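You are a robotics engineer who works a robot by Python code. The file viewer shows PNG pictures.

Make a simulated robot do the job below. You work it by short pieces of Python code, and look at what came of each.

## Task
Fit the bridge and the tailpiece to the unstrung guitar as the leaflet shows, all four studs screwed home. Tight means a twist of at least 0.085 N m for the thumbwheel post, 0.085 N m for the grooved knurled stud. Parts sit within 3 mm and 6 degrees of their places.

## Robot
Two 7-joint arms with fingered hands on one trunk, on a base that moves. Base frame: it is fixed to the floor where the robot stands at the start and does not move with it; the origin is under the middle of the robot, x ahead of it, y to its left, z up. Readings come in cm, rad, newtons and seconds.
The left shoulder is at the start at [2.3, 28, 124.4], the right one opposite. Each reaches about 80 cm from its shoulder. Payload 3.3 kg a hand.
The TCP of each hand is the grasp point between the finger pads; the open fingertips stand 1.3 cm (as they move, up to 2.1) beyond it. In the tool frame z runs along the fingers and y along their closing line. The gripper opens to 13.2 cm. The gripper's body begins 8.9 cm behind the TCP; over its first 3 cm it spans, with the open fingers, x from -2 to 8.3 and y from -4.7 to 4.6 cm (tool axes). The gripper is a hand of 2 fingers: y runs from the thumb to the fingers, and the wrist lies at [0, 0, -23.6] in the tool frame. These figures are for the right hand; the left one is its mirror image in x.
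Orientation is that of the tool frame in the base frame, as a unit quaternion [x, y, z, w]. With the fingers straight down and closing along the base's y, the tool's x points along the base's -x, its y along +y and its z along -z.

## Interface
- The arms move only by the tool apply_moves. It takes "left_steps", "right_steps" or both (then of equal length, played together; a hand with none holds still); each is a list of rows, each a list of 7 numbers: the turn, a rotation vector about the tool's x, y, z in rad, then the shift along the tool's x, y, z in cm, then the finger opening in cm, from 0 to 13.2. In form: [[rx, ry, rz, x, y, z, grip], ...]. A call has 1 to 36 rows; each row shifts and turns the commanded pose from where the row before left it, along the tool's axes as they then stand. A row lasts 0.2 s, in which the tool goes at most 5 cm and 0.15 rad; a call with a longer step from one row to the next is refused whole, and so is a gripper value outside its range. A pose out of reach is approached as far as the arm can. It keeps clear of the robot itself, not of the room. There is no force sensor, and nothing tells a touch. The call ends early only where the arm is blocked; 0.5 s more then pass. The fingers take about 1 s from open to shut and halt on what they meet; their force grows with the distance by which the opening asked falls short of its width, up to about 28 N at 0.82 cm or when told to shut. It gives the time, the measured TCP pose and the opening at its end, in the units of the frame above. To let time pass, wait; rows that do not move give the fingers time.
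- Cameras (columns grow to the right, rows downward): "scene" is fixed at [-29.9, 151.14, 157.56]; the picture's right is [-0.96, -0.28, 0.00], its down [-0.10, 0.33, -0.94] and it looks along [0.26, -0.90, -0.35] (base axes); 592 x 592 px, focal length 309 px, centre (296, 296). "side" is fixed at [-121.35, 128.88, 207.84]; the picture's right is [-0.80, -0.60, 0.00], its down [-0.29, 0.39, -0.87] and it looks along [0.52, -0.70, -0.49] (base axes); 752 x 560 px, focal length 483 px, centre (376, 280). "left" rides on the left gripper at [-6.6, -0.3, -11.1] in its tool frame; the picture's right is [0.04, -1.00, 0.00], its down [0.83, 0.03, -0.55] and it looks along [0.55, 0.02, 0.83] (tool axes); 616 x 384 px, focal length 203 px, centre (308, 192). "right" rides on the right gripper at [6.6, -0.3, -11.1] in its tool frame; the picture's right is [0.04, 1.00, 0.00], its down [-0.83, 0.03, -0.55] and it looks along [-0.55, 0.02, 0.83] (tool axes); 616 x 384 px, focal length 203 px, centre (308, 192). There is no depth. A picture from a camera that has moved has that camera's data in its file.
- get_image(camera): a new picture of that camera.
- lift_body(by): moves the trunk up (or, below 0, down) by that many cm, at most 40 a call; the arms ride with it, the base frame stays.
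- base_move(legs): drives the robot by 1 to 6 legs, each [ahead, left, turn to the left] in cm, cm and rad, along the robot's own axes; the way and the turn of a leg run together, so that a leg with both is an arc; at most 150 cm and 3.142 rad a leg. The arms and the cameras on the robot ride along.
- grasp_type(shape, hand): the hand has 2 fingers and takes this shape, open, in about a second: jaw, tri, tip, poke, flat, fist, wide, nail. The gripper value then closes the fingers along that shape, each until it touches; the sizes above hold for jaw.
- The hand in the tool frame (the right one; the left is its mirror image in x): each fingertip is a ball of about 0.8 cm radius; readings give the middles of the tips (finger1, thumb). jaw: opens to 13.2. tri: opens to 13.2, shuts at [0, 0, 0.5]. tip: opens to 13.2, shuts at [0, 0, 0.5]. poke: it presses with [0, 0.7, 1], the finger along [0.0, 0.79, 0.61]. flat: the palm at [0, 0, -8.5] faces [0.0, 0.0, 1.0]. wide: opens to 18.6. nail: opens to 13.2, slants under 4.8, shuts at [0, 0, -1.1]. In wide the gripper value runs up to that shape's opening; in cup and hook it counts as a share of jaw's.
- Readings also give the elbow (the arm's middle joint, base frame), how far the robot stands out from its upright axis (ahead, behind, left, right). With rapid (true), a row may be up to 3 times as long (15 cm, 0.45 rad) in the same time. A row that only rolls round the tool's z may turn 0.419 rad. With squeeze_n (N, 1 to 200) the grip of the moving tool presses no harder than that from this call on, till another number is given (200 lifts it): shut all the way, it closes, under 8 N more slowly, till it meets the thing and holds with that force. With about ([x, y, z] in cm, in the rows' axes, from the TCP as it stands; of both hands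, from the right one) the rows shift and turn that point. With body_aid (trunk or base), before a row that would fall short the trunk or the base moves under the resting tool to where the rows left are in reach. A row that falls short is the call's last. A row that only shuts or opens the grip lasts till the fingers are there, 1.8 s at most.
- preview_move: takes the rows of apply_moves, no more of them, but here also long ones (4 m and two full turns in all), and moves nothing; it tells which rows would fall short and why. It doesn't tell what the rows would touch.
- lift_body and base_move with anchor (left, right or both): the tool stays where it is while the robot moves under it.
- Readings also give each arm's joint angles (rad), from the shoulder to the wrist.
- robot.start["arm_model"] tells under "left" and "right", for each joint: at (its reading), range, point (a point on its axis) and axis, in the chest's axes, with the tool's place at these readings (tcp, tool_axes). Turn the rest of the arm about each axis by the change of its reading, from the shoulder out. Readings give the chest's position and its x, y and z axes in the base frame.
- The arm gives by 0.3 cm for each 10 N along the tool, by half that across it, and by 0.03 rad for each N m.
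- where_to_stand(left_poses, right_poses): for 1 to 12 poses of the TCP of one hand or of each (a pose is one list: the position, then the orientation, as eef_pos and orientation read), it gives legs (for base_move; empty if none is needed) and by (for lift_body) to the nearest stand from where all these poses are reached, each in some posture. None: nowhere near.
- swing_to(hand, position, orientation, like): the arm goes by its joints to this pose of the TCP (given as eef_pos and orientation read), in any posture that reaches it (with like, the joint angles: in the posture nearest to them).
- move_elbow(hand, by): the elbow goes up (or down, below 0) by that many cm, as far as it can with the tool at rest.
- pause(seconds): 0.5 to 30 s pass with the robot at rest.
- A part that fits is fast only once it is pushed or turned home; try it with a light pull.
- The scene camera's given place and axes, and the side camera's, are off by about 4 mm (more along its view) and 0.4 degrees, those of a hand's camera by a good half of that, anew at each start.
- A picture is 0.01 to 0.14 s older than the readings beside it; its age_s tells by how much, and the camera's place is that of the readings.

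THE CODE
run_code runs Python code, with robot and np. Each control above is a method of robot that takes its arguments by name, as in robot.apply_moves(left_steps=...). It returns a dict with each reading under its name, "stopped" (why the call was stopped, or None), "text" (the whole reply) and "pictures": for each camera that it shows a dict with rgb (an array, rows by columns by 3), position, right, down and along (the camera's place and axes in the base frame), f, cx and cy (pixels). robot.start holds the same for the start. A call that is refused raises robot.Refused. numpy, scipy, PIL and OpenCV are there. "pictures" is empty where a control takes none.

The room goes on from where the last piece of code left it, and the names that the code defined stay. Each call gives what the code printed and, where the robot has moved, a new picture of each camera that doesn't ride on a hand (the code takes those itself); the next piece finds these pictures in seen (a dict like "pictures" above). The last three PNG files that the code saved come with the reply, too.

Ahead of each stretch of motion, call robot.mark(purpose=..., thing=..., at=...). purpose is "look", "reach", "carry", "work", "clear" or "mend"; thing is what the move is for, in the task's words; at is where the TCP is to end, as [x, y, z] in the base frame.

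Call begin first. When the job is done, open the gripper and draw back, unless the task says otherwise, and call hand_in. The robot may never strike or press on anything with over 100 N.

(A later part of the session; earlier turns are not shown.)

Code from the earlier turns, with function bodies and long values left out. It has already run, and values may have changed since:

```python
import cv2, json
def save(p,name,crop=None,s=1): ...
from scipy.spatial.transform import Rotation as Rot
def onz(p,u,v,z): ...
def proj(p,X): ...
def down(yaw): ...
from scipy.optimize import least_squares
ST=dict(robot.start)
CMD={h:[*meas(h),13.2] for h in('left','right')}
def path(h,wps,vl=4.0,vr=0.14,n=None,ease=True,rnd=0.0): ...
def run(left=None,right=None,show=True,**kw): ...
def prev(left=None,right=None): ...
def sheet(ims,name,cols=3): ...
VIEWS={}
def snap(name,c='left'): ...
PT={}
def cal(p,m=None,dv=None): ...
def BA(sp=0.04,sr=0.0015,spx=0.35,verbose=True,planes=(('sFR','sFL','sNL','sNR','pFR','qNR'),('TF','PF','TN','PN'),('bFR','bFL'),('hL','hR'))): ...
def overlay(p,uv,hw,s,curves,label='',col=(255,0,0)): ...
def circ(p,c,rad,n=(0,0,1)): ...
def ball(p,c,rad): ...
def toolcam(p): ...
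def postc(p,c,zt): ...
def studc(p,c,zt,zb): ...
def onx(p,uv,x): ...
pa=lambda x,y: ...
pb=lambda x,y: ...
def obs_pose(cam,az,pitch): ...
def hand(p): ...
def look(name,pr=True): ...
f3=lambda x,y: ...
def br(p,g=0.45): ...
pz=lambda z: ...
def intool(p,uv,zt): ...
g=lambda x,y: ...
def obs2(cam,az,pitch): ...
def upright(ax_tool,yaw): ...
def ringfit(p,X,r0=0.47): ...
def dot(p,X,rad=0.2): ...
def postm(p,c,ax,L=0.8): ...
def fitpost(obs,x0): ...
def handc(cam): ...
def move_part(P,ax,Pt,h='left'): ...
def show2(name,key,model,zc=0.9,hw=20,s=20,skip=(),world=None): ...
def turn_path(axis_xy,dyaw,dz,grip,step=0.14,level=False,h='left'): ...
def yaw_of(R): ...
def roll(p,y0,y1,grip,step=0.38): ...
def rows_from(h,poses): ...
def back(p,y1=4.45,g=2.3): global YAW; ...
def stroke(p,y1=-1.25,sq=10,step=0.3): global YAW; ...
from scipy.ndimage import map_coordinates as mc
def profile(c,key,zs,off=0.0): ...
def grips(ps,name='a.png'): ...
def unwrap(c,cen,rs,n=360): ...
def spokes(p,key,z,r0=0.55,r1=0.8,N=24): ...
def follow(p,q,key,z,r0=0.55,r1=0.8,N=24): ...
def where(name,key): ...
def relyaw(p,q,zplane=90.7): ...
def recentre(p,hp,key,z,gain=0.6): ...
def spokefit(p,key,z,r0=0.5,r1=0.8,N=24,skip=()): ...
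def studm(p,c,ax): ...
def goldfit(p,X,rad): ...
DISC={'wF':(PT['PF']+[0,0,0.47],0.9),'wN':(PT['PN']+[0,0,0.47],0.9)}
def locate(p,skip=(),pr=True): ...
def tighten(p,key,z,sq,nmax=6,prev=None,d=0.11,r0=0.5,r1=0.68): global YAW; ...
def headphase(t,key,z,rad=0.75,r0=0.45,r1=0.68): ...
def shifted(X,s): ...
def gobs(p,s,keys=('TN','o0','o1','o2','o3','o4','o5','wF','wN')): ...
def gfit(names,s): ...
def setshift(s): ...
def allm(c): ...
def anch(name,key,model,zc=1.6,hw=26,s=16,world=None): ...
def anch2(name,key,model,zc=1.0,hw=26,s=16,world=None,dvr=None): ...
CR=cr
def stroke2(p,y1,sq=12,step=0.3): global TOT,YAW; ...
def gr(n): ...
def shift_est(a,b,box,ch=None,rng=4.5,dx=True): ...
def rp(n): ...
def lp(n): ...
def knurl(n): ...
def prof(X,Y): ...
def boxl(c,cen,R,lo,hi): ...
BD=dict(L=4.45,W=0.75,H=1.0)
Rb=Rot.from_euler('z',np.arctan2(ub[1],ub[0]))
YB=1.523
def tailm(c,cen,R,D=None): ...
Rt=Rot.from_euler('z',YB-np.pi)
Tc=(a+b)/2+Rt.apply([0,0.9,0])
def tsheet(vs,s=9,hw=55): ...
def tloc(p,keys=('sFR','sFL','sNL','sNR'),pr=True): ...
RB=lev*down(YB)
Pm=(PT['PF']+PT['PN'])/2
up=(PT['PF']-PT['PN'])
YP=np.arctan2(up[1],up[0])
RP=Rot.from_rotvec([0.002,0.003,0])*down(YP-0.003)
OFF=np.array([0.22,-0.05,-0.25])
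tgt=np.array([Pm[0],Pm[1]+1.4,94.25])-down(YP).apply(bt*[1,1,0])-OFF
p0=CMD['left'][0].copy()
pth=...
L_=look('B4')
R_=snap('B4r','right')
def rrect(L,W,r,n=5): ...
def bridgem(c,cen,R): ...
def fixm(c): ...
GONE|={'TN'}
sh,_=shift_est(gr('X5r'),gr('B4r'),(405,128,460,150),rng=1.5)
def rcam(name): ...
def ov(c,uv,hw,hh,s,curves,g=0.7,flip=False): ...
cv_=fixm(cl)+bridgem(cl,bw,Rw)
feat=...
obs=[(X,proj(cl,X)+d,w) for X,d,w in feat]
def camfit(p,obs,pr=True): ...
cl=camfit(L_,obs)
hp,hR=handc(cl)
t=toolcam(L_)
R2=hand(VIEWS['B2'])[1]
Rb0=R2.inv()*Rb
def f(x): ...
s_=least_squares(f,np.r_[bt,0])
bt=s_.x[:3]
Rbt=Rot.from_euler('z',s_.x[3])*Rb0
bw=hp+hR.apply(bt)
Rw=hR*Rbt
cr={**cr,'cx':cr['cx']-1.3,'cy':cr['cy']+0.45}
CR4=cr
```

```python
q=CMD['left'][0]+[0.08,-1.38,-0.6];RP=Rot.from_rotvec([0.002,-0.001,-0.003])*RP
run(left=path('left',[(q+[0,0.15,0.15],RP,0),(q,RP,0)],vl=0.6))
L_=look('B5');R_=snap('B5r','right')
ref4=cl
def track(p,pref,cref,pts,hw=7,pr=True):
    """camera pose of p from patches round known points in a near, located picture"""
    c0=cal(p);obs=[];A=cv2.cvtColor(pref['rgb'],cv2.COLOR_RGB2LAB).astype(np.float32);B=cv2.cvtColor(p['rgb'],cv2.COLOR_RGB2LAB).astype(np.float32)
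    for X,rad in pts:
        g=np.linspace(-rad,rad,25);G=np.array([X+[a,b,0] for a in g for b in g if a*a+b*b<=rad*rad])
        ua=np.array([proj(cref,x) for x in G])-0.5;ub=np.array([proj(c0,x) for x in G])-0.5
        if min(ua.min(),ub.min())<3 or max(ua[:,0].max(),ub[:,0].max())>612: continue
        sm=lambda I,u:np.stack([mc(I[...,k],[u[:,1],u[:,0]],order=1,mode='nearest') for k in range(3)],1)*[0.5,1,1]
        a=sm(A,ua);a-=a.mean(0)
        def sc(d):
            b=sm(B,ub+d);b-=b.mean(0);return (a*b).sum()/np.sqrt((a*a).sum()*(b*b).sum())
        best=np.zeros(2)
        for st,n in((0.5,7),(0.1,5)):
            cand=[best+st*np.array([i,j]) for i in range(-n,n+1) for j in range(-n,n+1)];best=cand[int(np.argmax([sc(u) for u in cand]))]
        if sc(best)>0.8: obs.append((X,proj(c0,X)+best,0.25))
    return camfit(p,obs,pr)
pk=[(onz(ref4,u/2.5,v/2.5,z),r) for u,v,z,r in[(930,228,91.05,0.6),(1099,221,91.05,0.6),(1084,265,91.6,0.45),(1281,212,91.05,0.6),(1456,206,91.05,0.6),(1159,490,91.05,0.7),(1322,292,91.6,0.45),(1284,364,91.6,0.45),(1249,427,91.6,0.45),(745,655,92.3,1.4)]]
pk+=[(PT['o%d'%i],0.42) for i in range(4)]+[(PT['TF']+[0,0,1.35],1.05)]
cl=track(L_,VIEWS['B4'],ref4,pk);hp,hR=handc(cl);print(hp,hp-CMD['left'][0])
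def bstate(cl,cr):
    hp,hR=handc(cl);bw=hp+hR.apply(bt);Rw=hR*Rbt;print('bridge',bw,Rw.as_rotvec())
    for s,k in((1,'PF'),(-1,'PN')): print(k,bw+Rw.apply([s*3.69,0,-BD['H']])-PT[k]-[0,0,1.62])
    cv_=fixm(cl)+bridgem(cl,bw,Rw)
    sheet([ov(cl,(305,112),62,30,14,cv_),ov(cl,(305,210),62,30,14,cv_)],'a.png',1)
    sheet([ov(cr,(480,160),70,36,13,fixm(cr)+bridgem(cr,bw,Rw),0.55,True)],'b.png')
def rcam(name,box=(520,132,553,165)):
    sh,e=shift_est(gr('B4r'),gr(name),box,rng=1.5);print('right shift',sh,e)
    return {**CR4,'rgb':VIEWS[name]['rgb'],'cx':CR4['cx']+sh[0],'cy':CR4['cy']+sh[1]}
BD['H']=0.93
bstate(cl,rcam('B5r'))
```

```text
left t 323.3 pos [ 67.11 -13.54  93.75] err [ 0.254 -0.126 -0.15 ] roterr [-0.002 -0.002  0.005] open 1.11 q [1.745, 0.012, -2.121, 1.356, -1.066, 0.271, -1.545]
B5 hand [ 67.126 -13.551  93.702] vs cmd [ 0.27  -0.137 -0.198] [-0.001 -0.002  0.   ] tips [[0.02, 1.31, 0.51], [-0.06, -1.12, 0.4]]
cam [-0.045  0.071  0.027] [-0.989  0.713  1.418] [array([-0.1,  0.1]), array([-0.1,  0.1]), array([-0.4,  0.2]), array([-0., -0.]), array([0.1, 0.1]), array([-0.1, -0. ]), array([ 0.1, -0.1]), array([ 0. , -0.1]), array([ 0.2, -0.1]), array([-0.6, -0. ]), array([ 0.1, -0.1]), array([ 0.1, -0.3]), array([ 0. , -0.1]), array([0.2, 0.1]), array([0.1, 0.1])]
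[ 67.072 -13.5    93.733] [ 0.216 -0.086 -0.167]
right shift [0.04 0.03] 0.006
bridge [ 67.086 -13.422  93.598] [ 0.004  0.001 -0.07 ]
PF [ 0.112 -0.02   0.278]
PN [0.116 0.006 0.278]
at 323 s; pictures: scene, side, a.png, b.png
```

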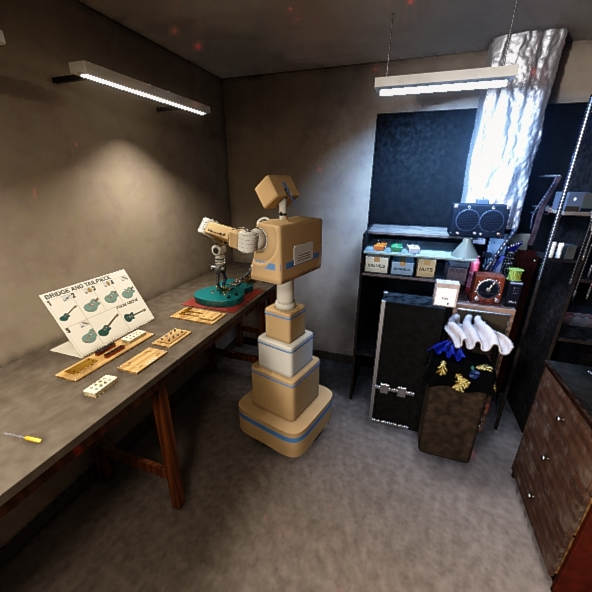

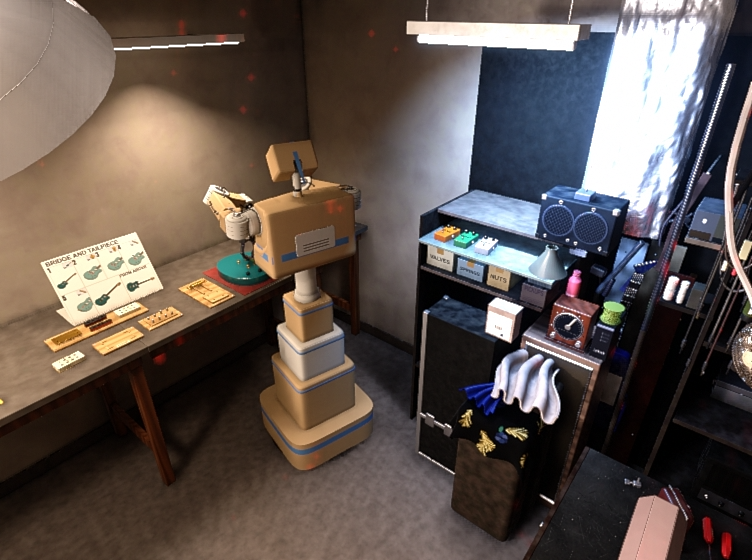

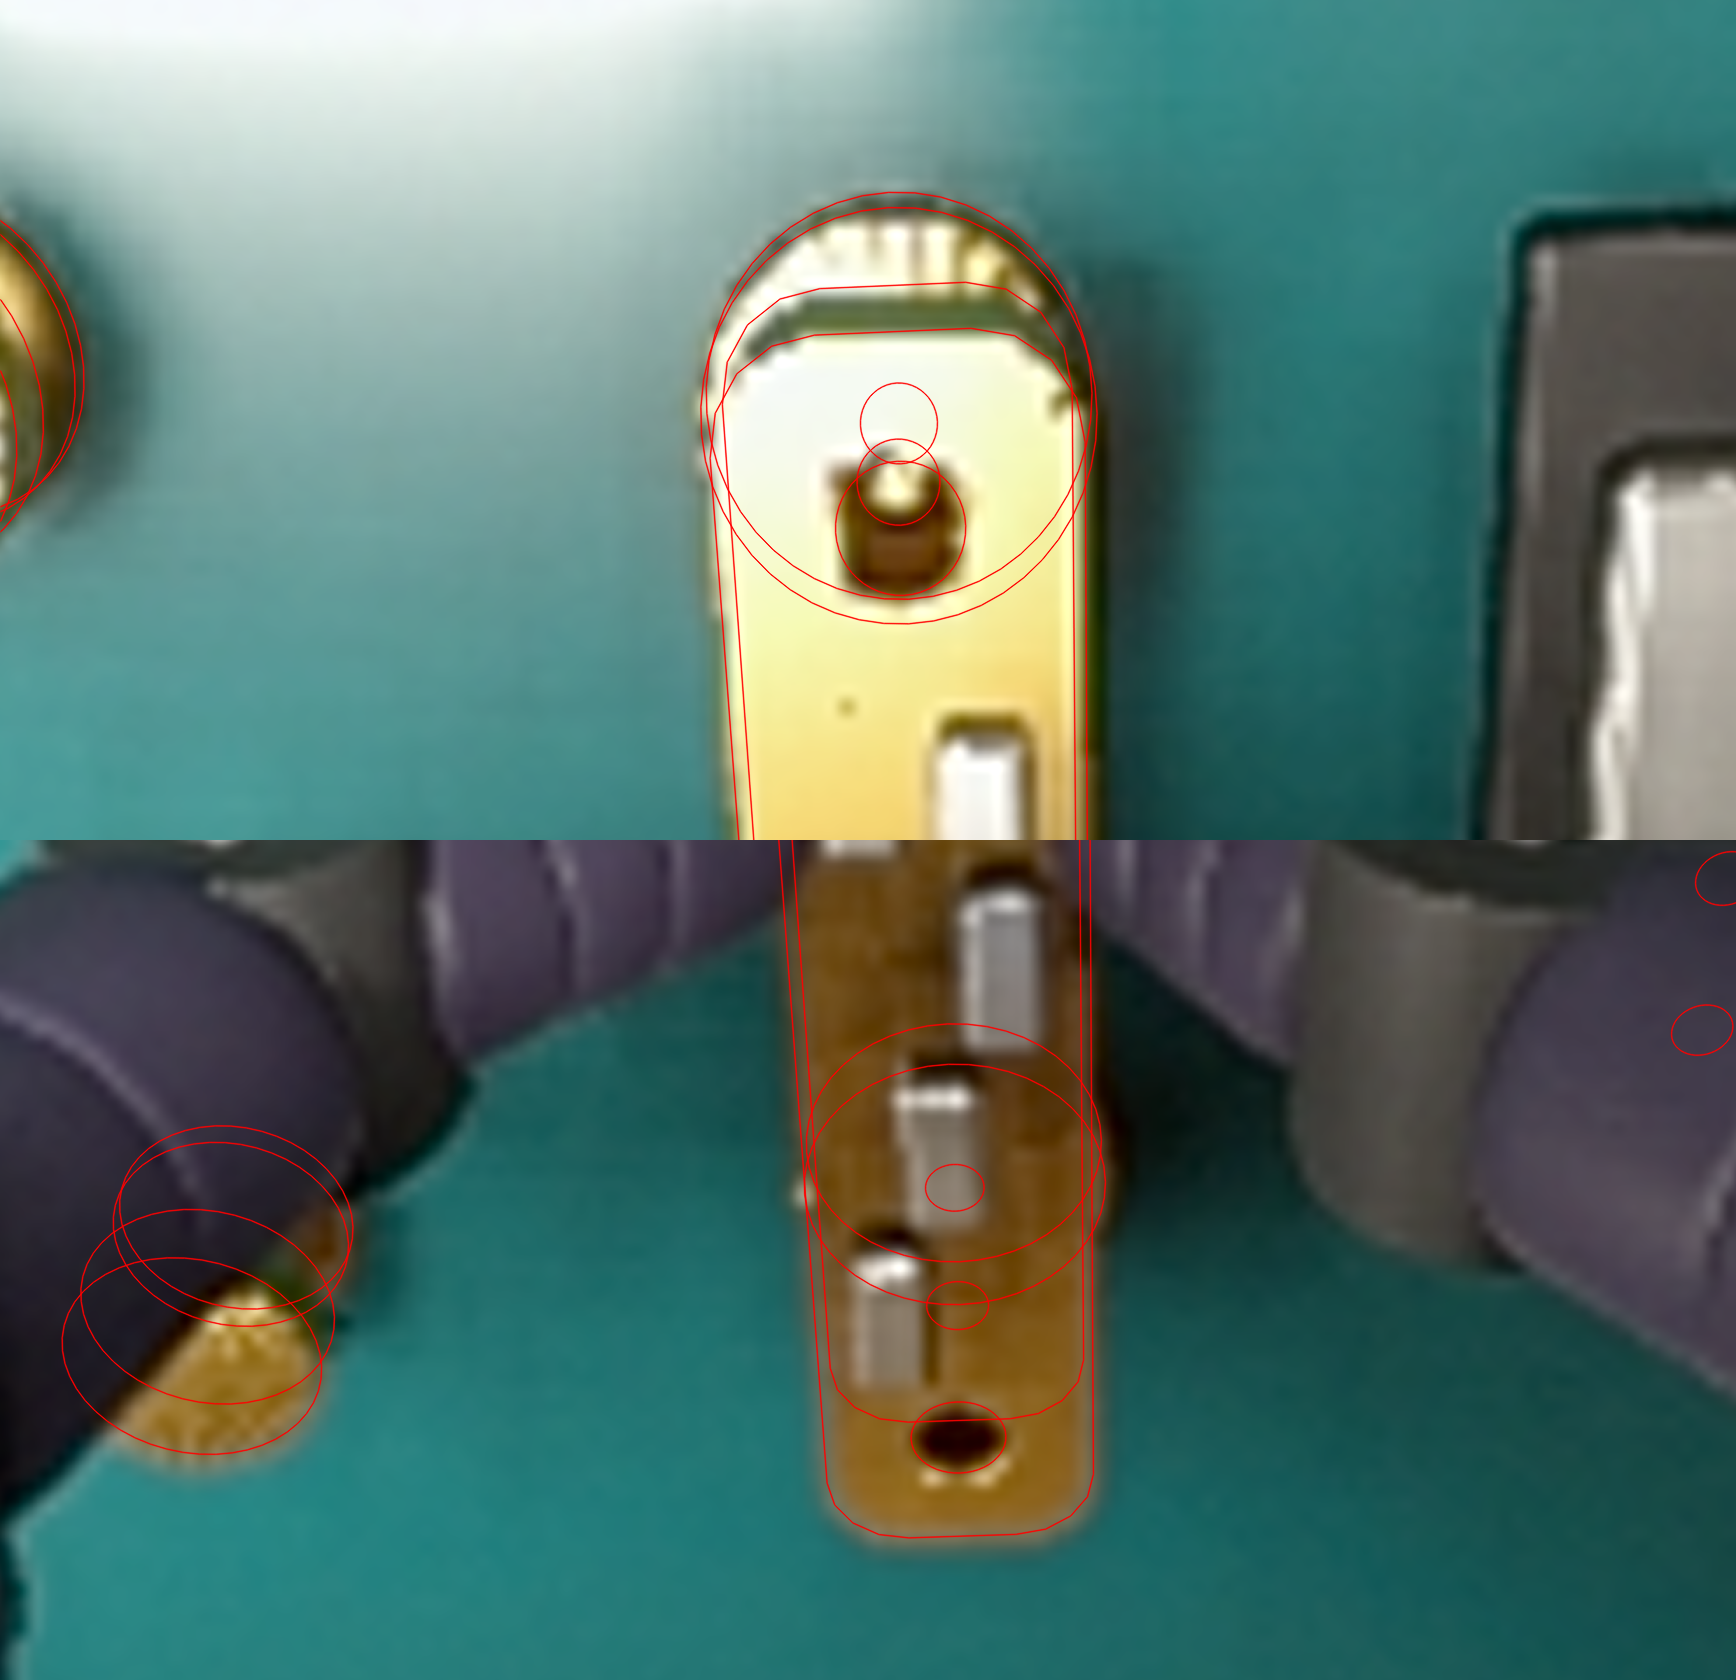

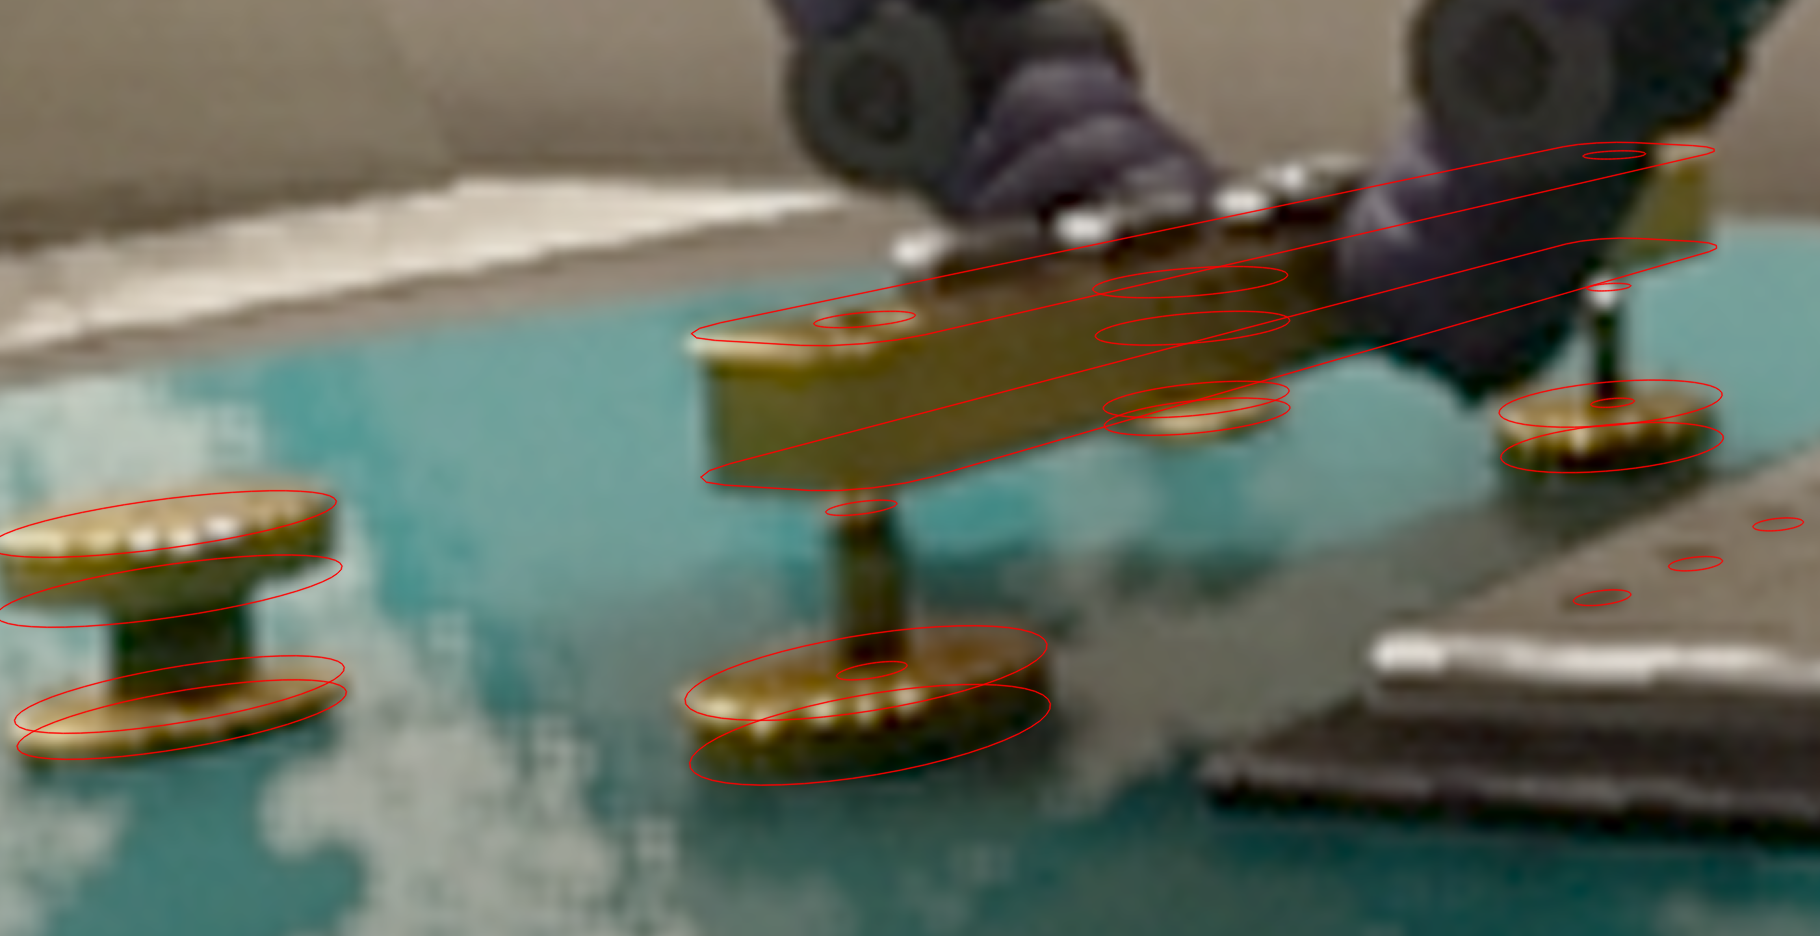

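```python
q=CMD['left'][0]+[-0.11,0.005,-0.72]
run(left=[(q+[0,0,0.66],RP,0),(q+[0,0,0.6],RP,0),(q+[0,0,0.4],RP,0),(q+[0,0,0.2],RP,0),(q,RP,0)])
L_=look('B6');R_=snap('B6r','right')
cl=track(L_,VIEWS['B4'],ref4,pk,pr=False);hp,hR=handc(cl);print(hp,hp-CMD['left'][0])
bstate(cl,rcam('B6r'))
```

```text
left t 324.6 pos [ 66.99 -13.49  93.04] err [ 0.244 -0.081 -0.14 ] roterr [-0.002 -0.002  0.005] open 1.11 q [1.728, 0.009, -2.126, 1.351, -1.058, 0.258, -1.545]
B6 hand [ 67.033 -13.568  92.991] vs cmd [ 0.287 -0.159 -0.189] [-0.004 -0.002  0.001] tips [[0.02, 1.31, 0.51], [-0.06, -1.12, 0.4]]
[ 66.946 -13.519  93.025] [ 0.2   -0.11  -0.155]
right shift [0.12 0.02] 0.011
bridge [ 66.96  -13.441  92.89 ] [ 0.003  0.002 -0.07 ]
PF [-0.015 -0.039 -0.434]
PN [-0.011 -0.013 -0.425]
at 325 s; pictures: scene, side, a.png, b.png
```

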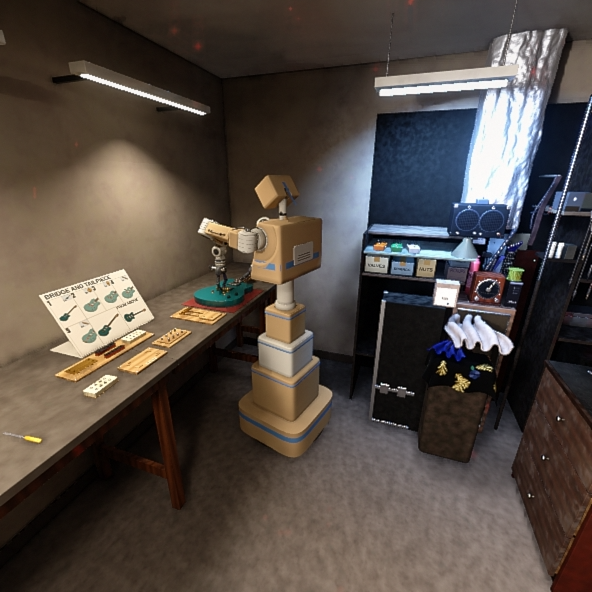

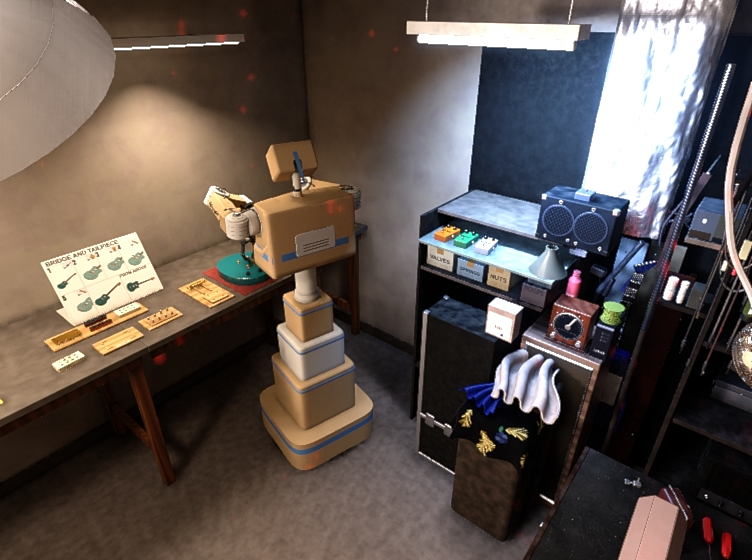

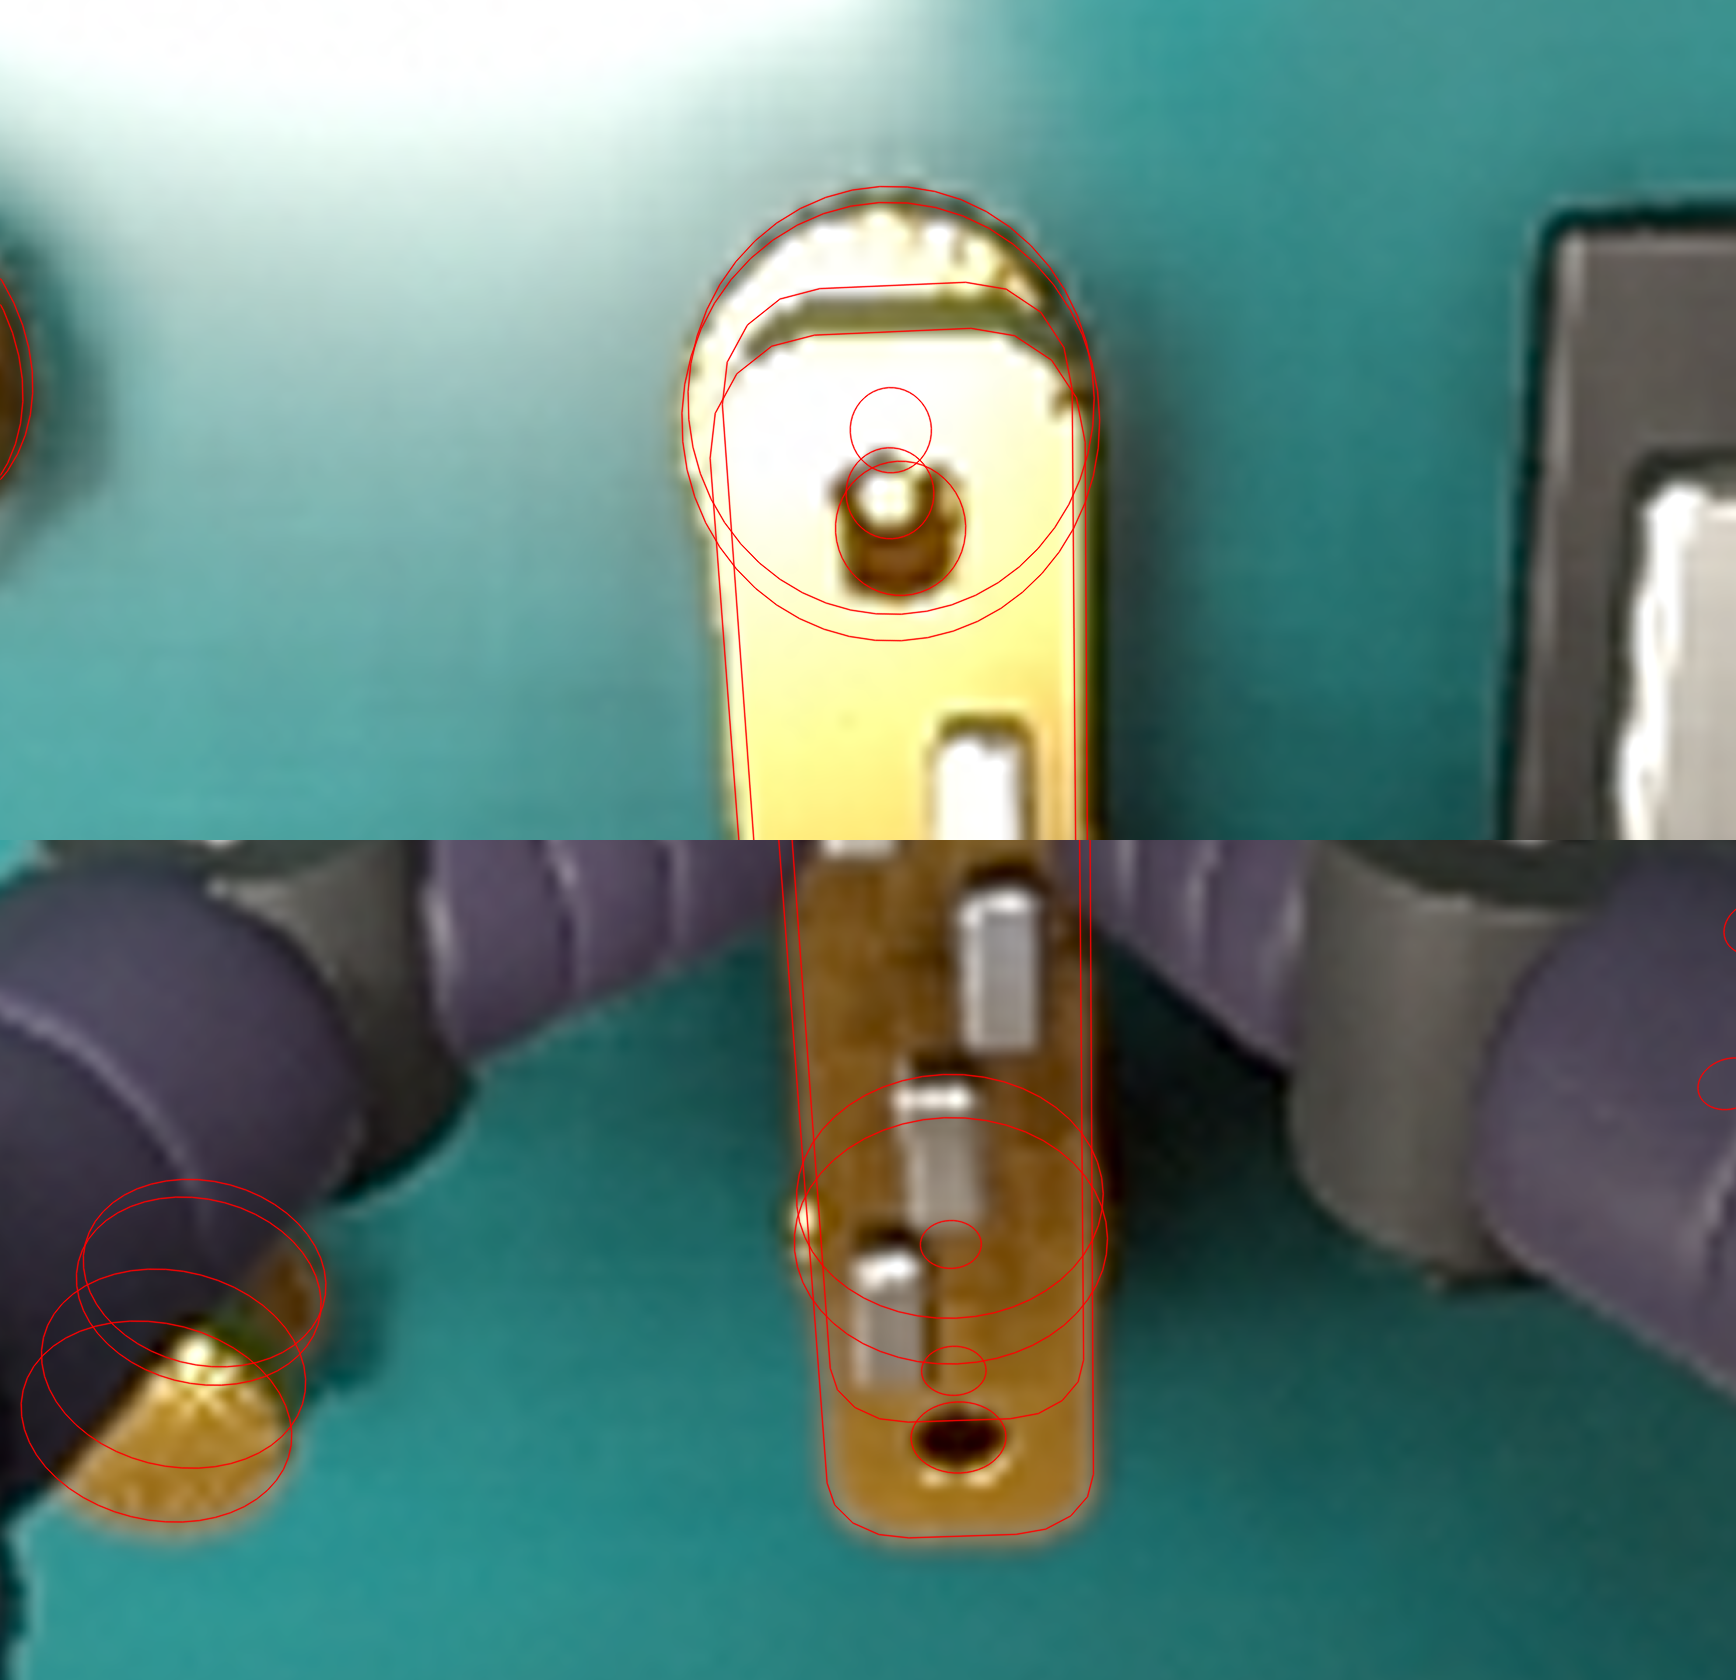

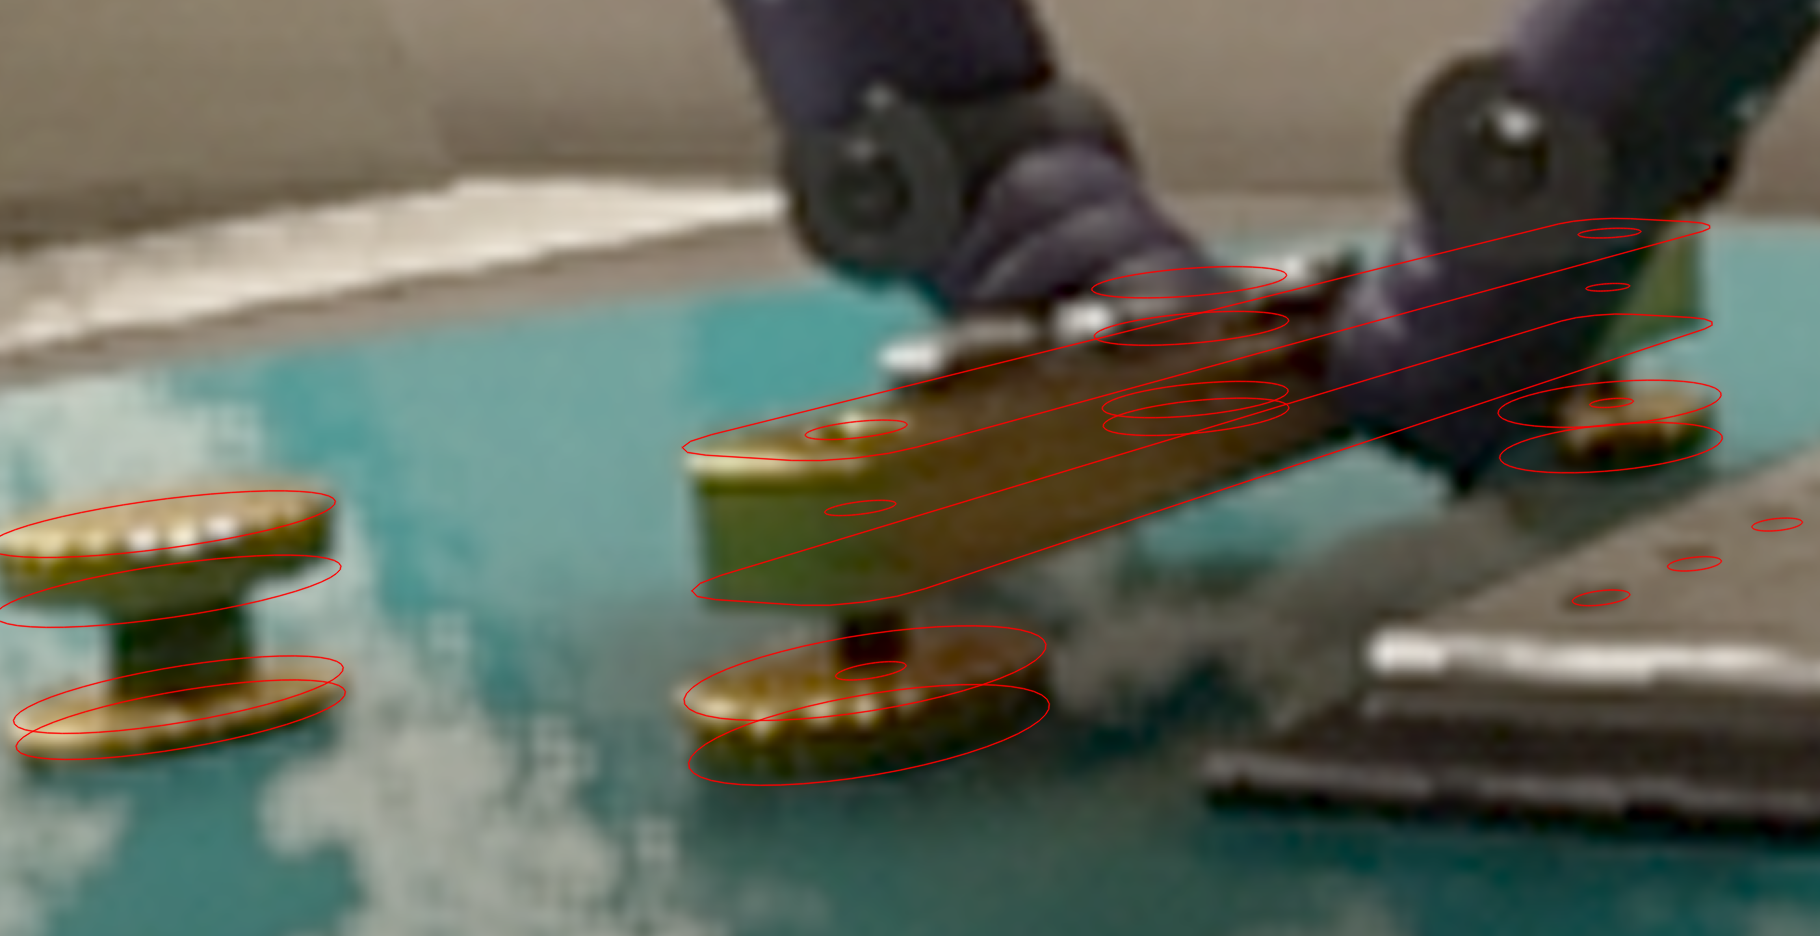

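```python
q=CMD['left'][0]+[0.0,0.025,-0.76]
run(left=path('left',[(q,RP,0)],vl=0.25))
L_=look('B7');R_=snap('B7r','right')
cl=track(L_,VIEWS['B4'],ref4,pk,pr=False);hp,hR=handc(cl);print(hp,hp-CMD['left'][0])
bstate(cl,rcam('B7r'))
```

```text
left t 325.9 pos [ 66.95 -13.4   92.41] err [ 0.204 -0.016 -0.01 ] roterr [-0.002 -0.004  0.005] open 1.12 q [1.714, 0.009, -2.133, 1.342, -1.049, 0.248, -1.548]
B7 hand [ 66.962 -13.516  92.338] vs cmd [ 0.216 -0.132 -0.082] [-0.002 -0.003 -0.001] tips [[0.02, 1.31, 0.51], [-0.06, -1.12, 0.4]]
[ 66.92  -13.458  92.393] [ 0.174 -0.074 -0.027]
right shift [-0.34 -0.01] 0.026
bridge [ 66.933 -13.38   92.259] [ 0.003  0.001 -0.07 ]
PF [-0.041  0.022 -1.063]
PN [-0.036  0.048 -1.06 ]
at 326 s; pictures: scene, side, a.png, b.png
```

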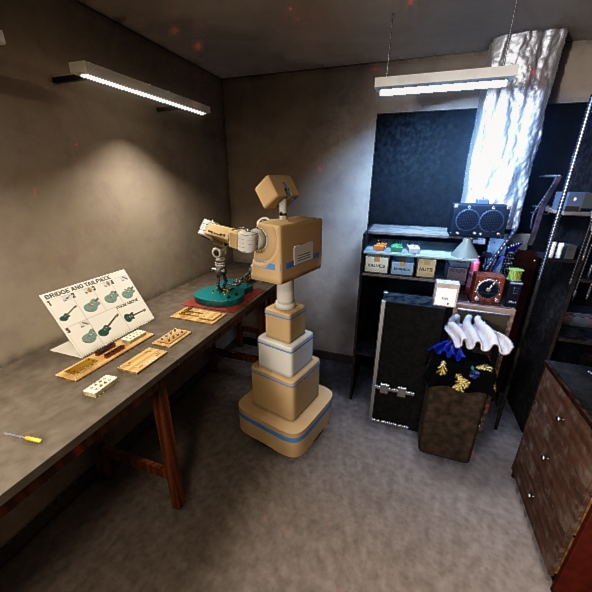

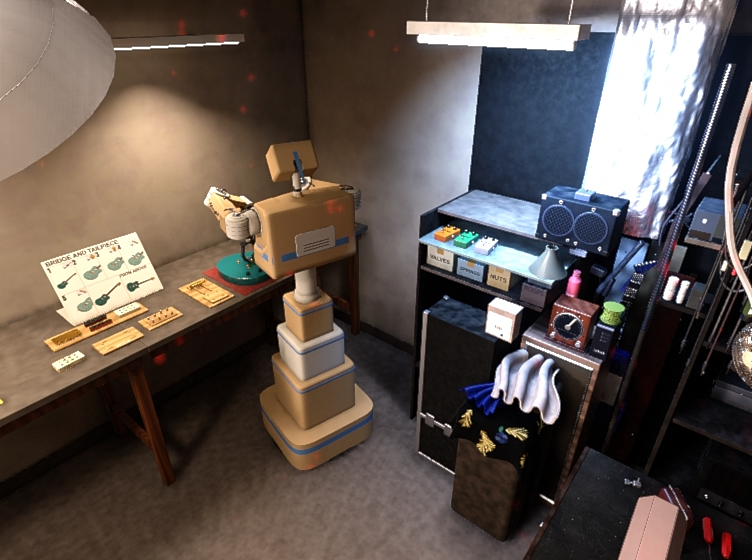

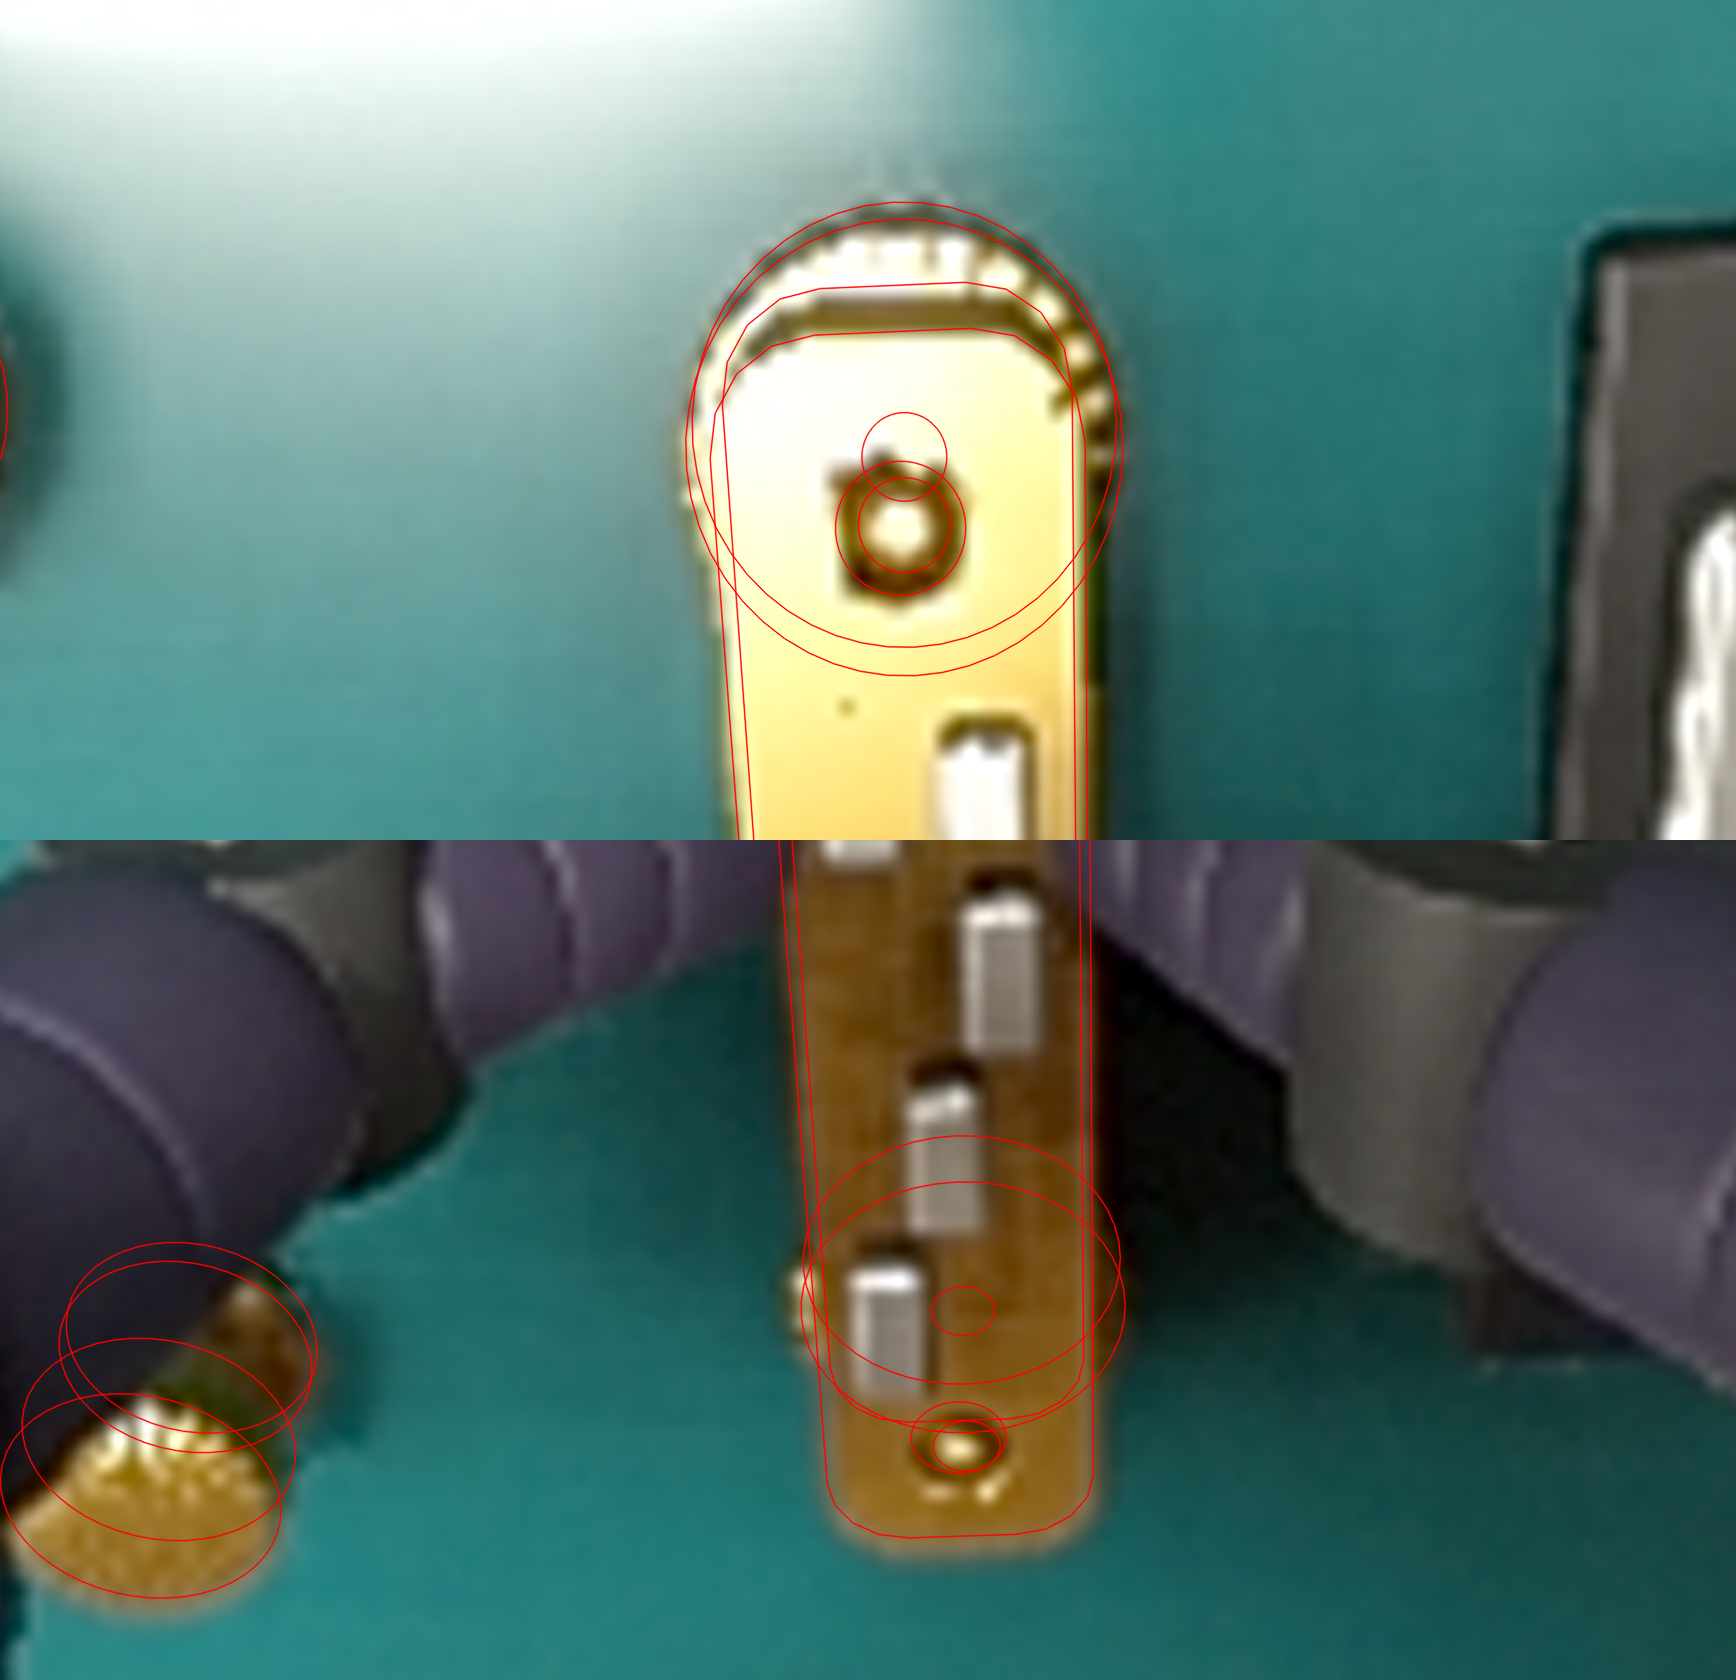

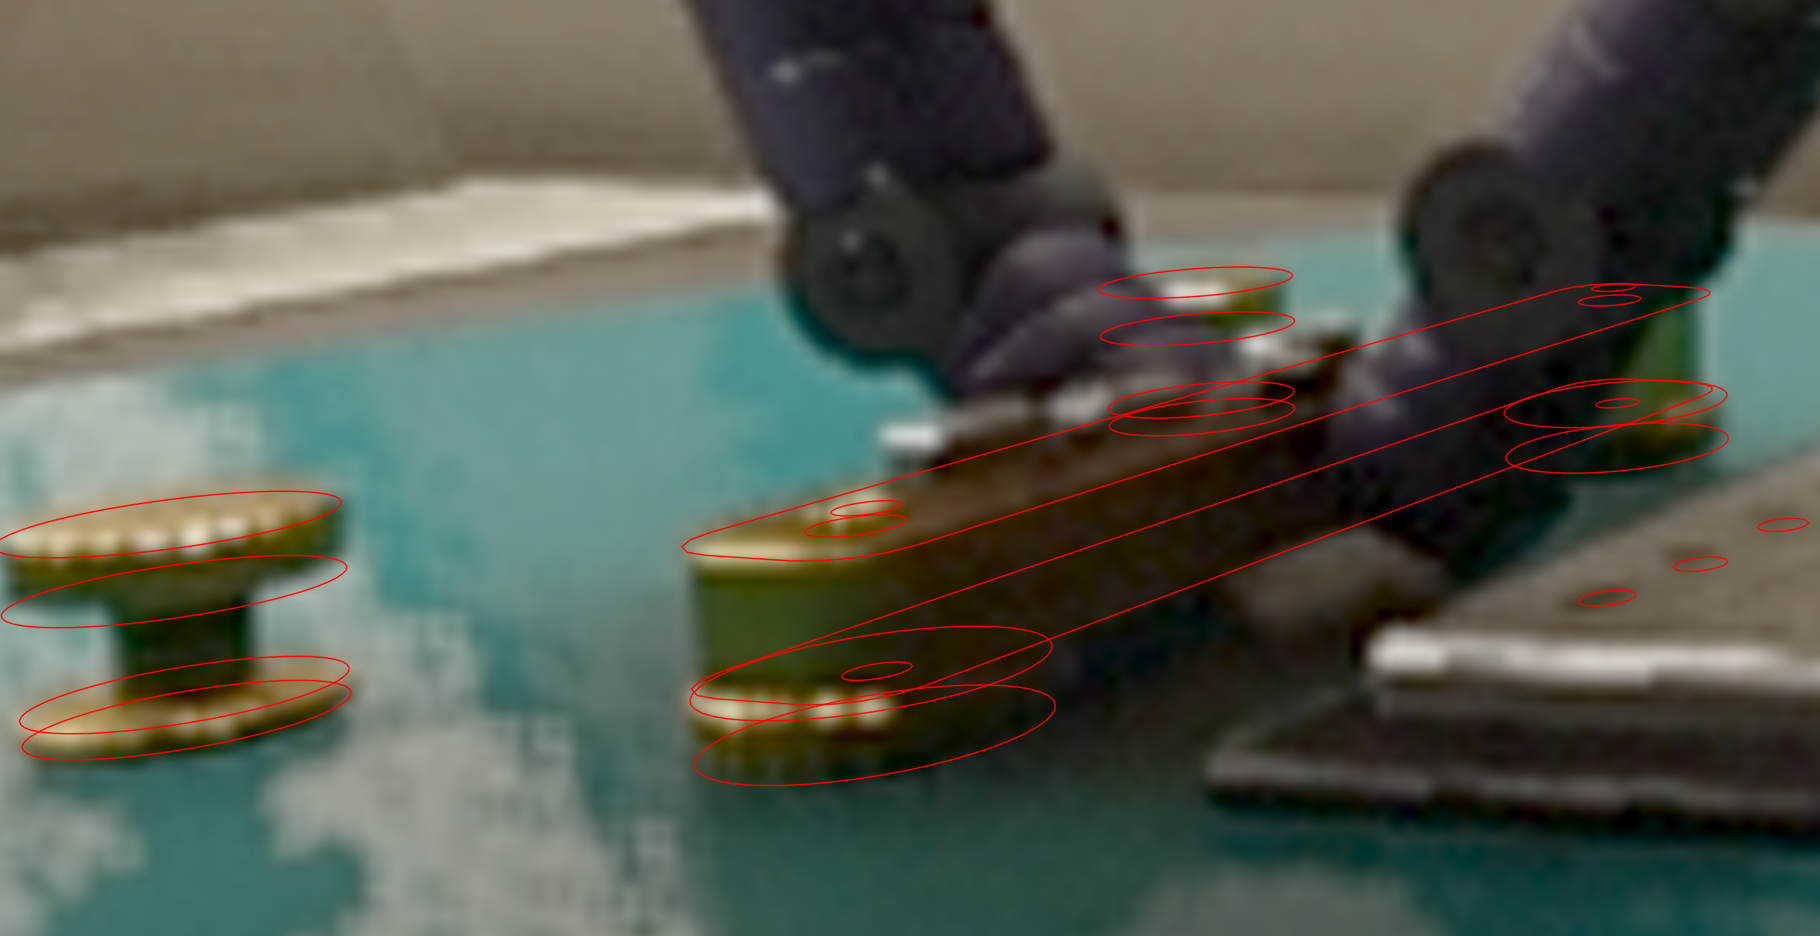

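```python
robot.mark(purpose='clear',thing='bridge',at=[66.95,-13.4,95.0])
p0=CMD['left'][0]+[0,0,0.12]
run(left=[(p0,RP,2.3)],show=False)
run(left=[(p0,RP,2.3)],show=False) if ST['left_opening']<2.0 else None
look('B8');snap('B8r','right');print(ST['left_opening'])
robot.mark(purpose='reach',thing='tailpiece',at=[float(Tc[0]),float(Tc[1]),89.1])
hov=np.array([Tc[0]-0.1,Tc[1]+0.12,92.5])
pth=path('left',[(p0+[0,0,2.2],RP,2.5,1.4),(p0+[0.4,2.5,3.5],down(YP+0.15),3.0),(hov+[-0.6,-3.5,3.0],down(YB-0.12),3.3),(hov,RB,3.3,2.5)],vl=4.0,vr=0.14,rnd=0.7)
prev(left=pth);run(left=pth);YAW=YB
p=look('C0');R_=snap('C0r','right');c=tloc(p);hp,hR=handc(c);print(hp,hR.inv().apply(Tc-hp))
save(br(p,0.9),'c.png',s=2.5)
sheet([ov(c,proj(c,Tc+[0,0,.5]).round()-[0,8],30,70,10,tailm(c,Tc,Rt),0.9),ov(c,proj(c,Tc+[0,0,.5]).round()-[0,8],30,70,10,[],1.3)],'a.png')
cr=rcam('C0r');sheet([ov(cr,(480,160),70,36,13,[],0.55,True)],'b.png')
```

```text
B8 hand [ 66.968 -13.482  92.291] vs cmd [ 0.222 -0.098 -0.249] [-0.002 -0.002 -0.001] tips [[-0.01, 1.88, 0.46], [0.01, -1.87, 0.39]]
2.32
15 rows: every row is in reach
left fingertips at the last pose, as now bent (base frame): [[71.7, 15.7, 91.8], [75.5, 15.5, 91.9]]
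left t 330.7 pos [73.72 15.54 92.2 ] err [ 0.162 -0.115 -0.3  ] roterr [-0.006 -0.004  0.005] open 3.33 q [1.691, 0.867, -2.063, 1.555, -1.164, 0.079, -0.628]
C0 hand [73.726 15.601 92.266] vs cmd [ 0.168 -0.053 -0.234] [-0.007 -0.004  0.003] tips [[0.07, 2.43, 0.48], [0.07, -2.54, 0.42]]
 tray [-0.016 -0.067  0.012] [('sFL', array([0. , 0.1])), ('sNL', array([-0., -0.]))]
[73.705 15.532 92.28 ] [-0.012  0.043  4.56 ]
right shift [-0.28  0.06] 0.043
at 331 s; pictures: scene, side, c.png, a.png, b.png
```

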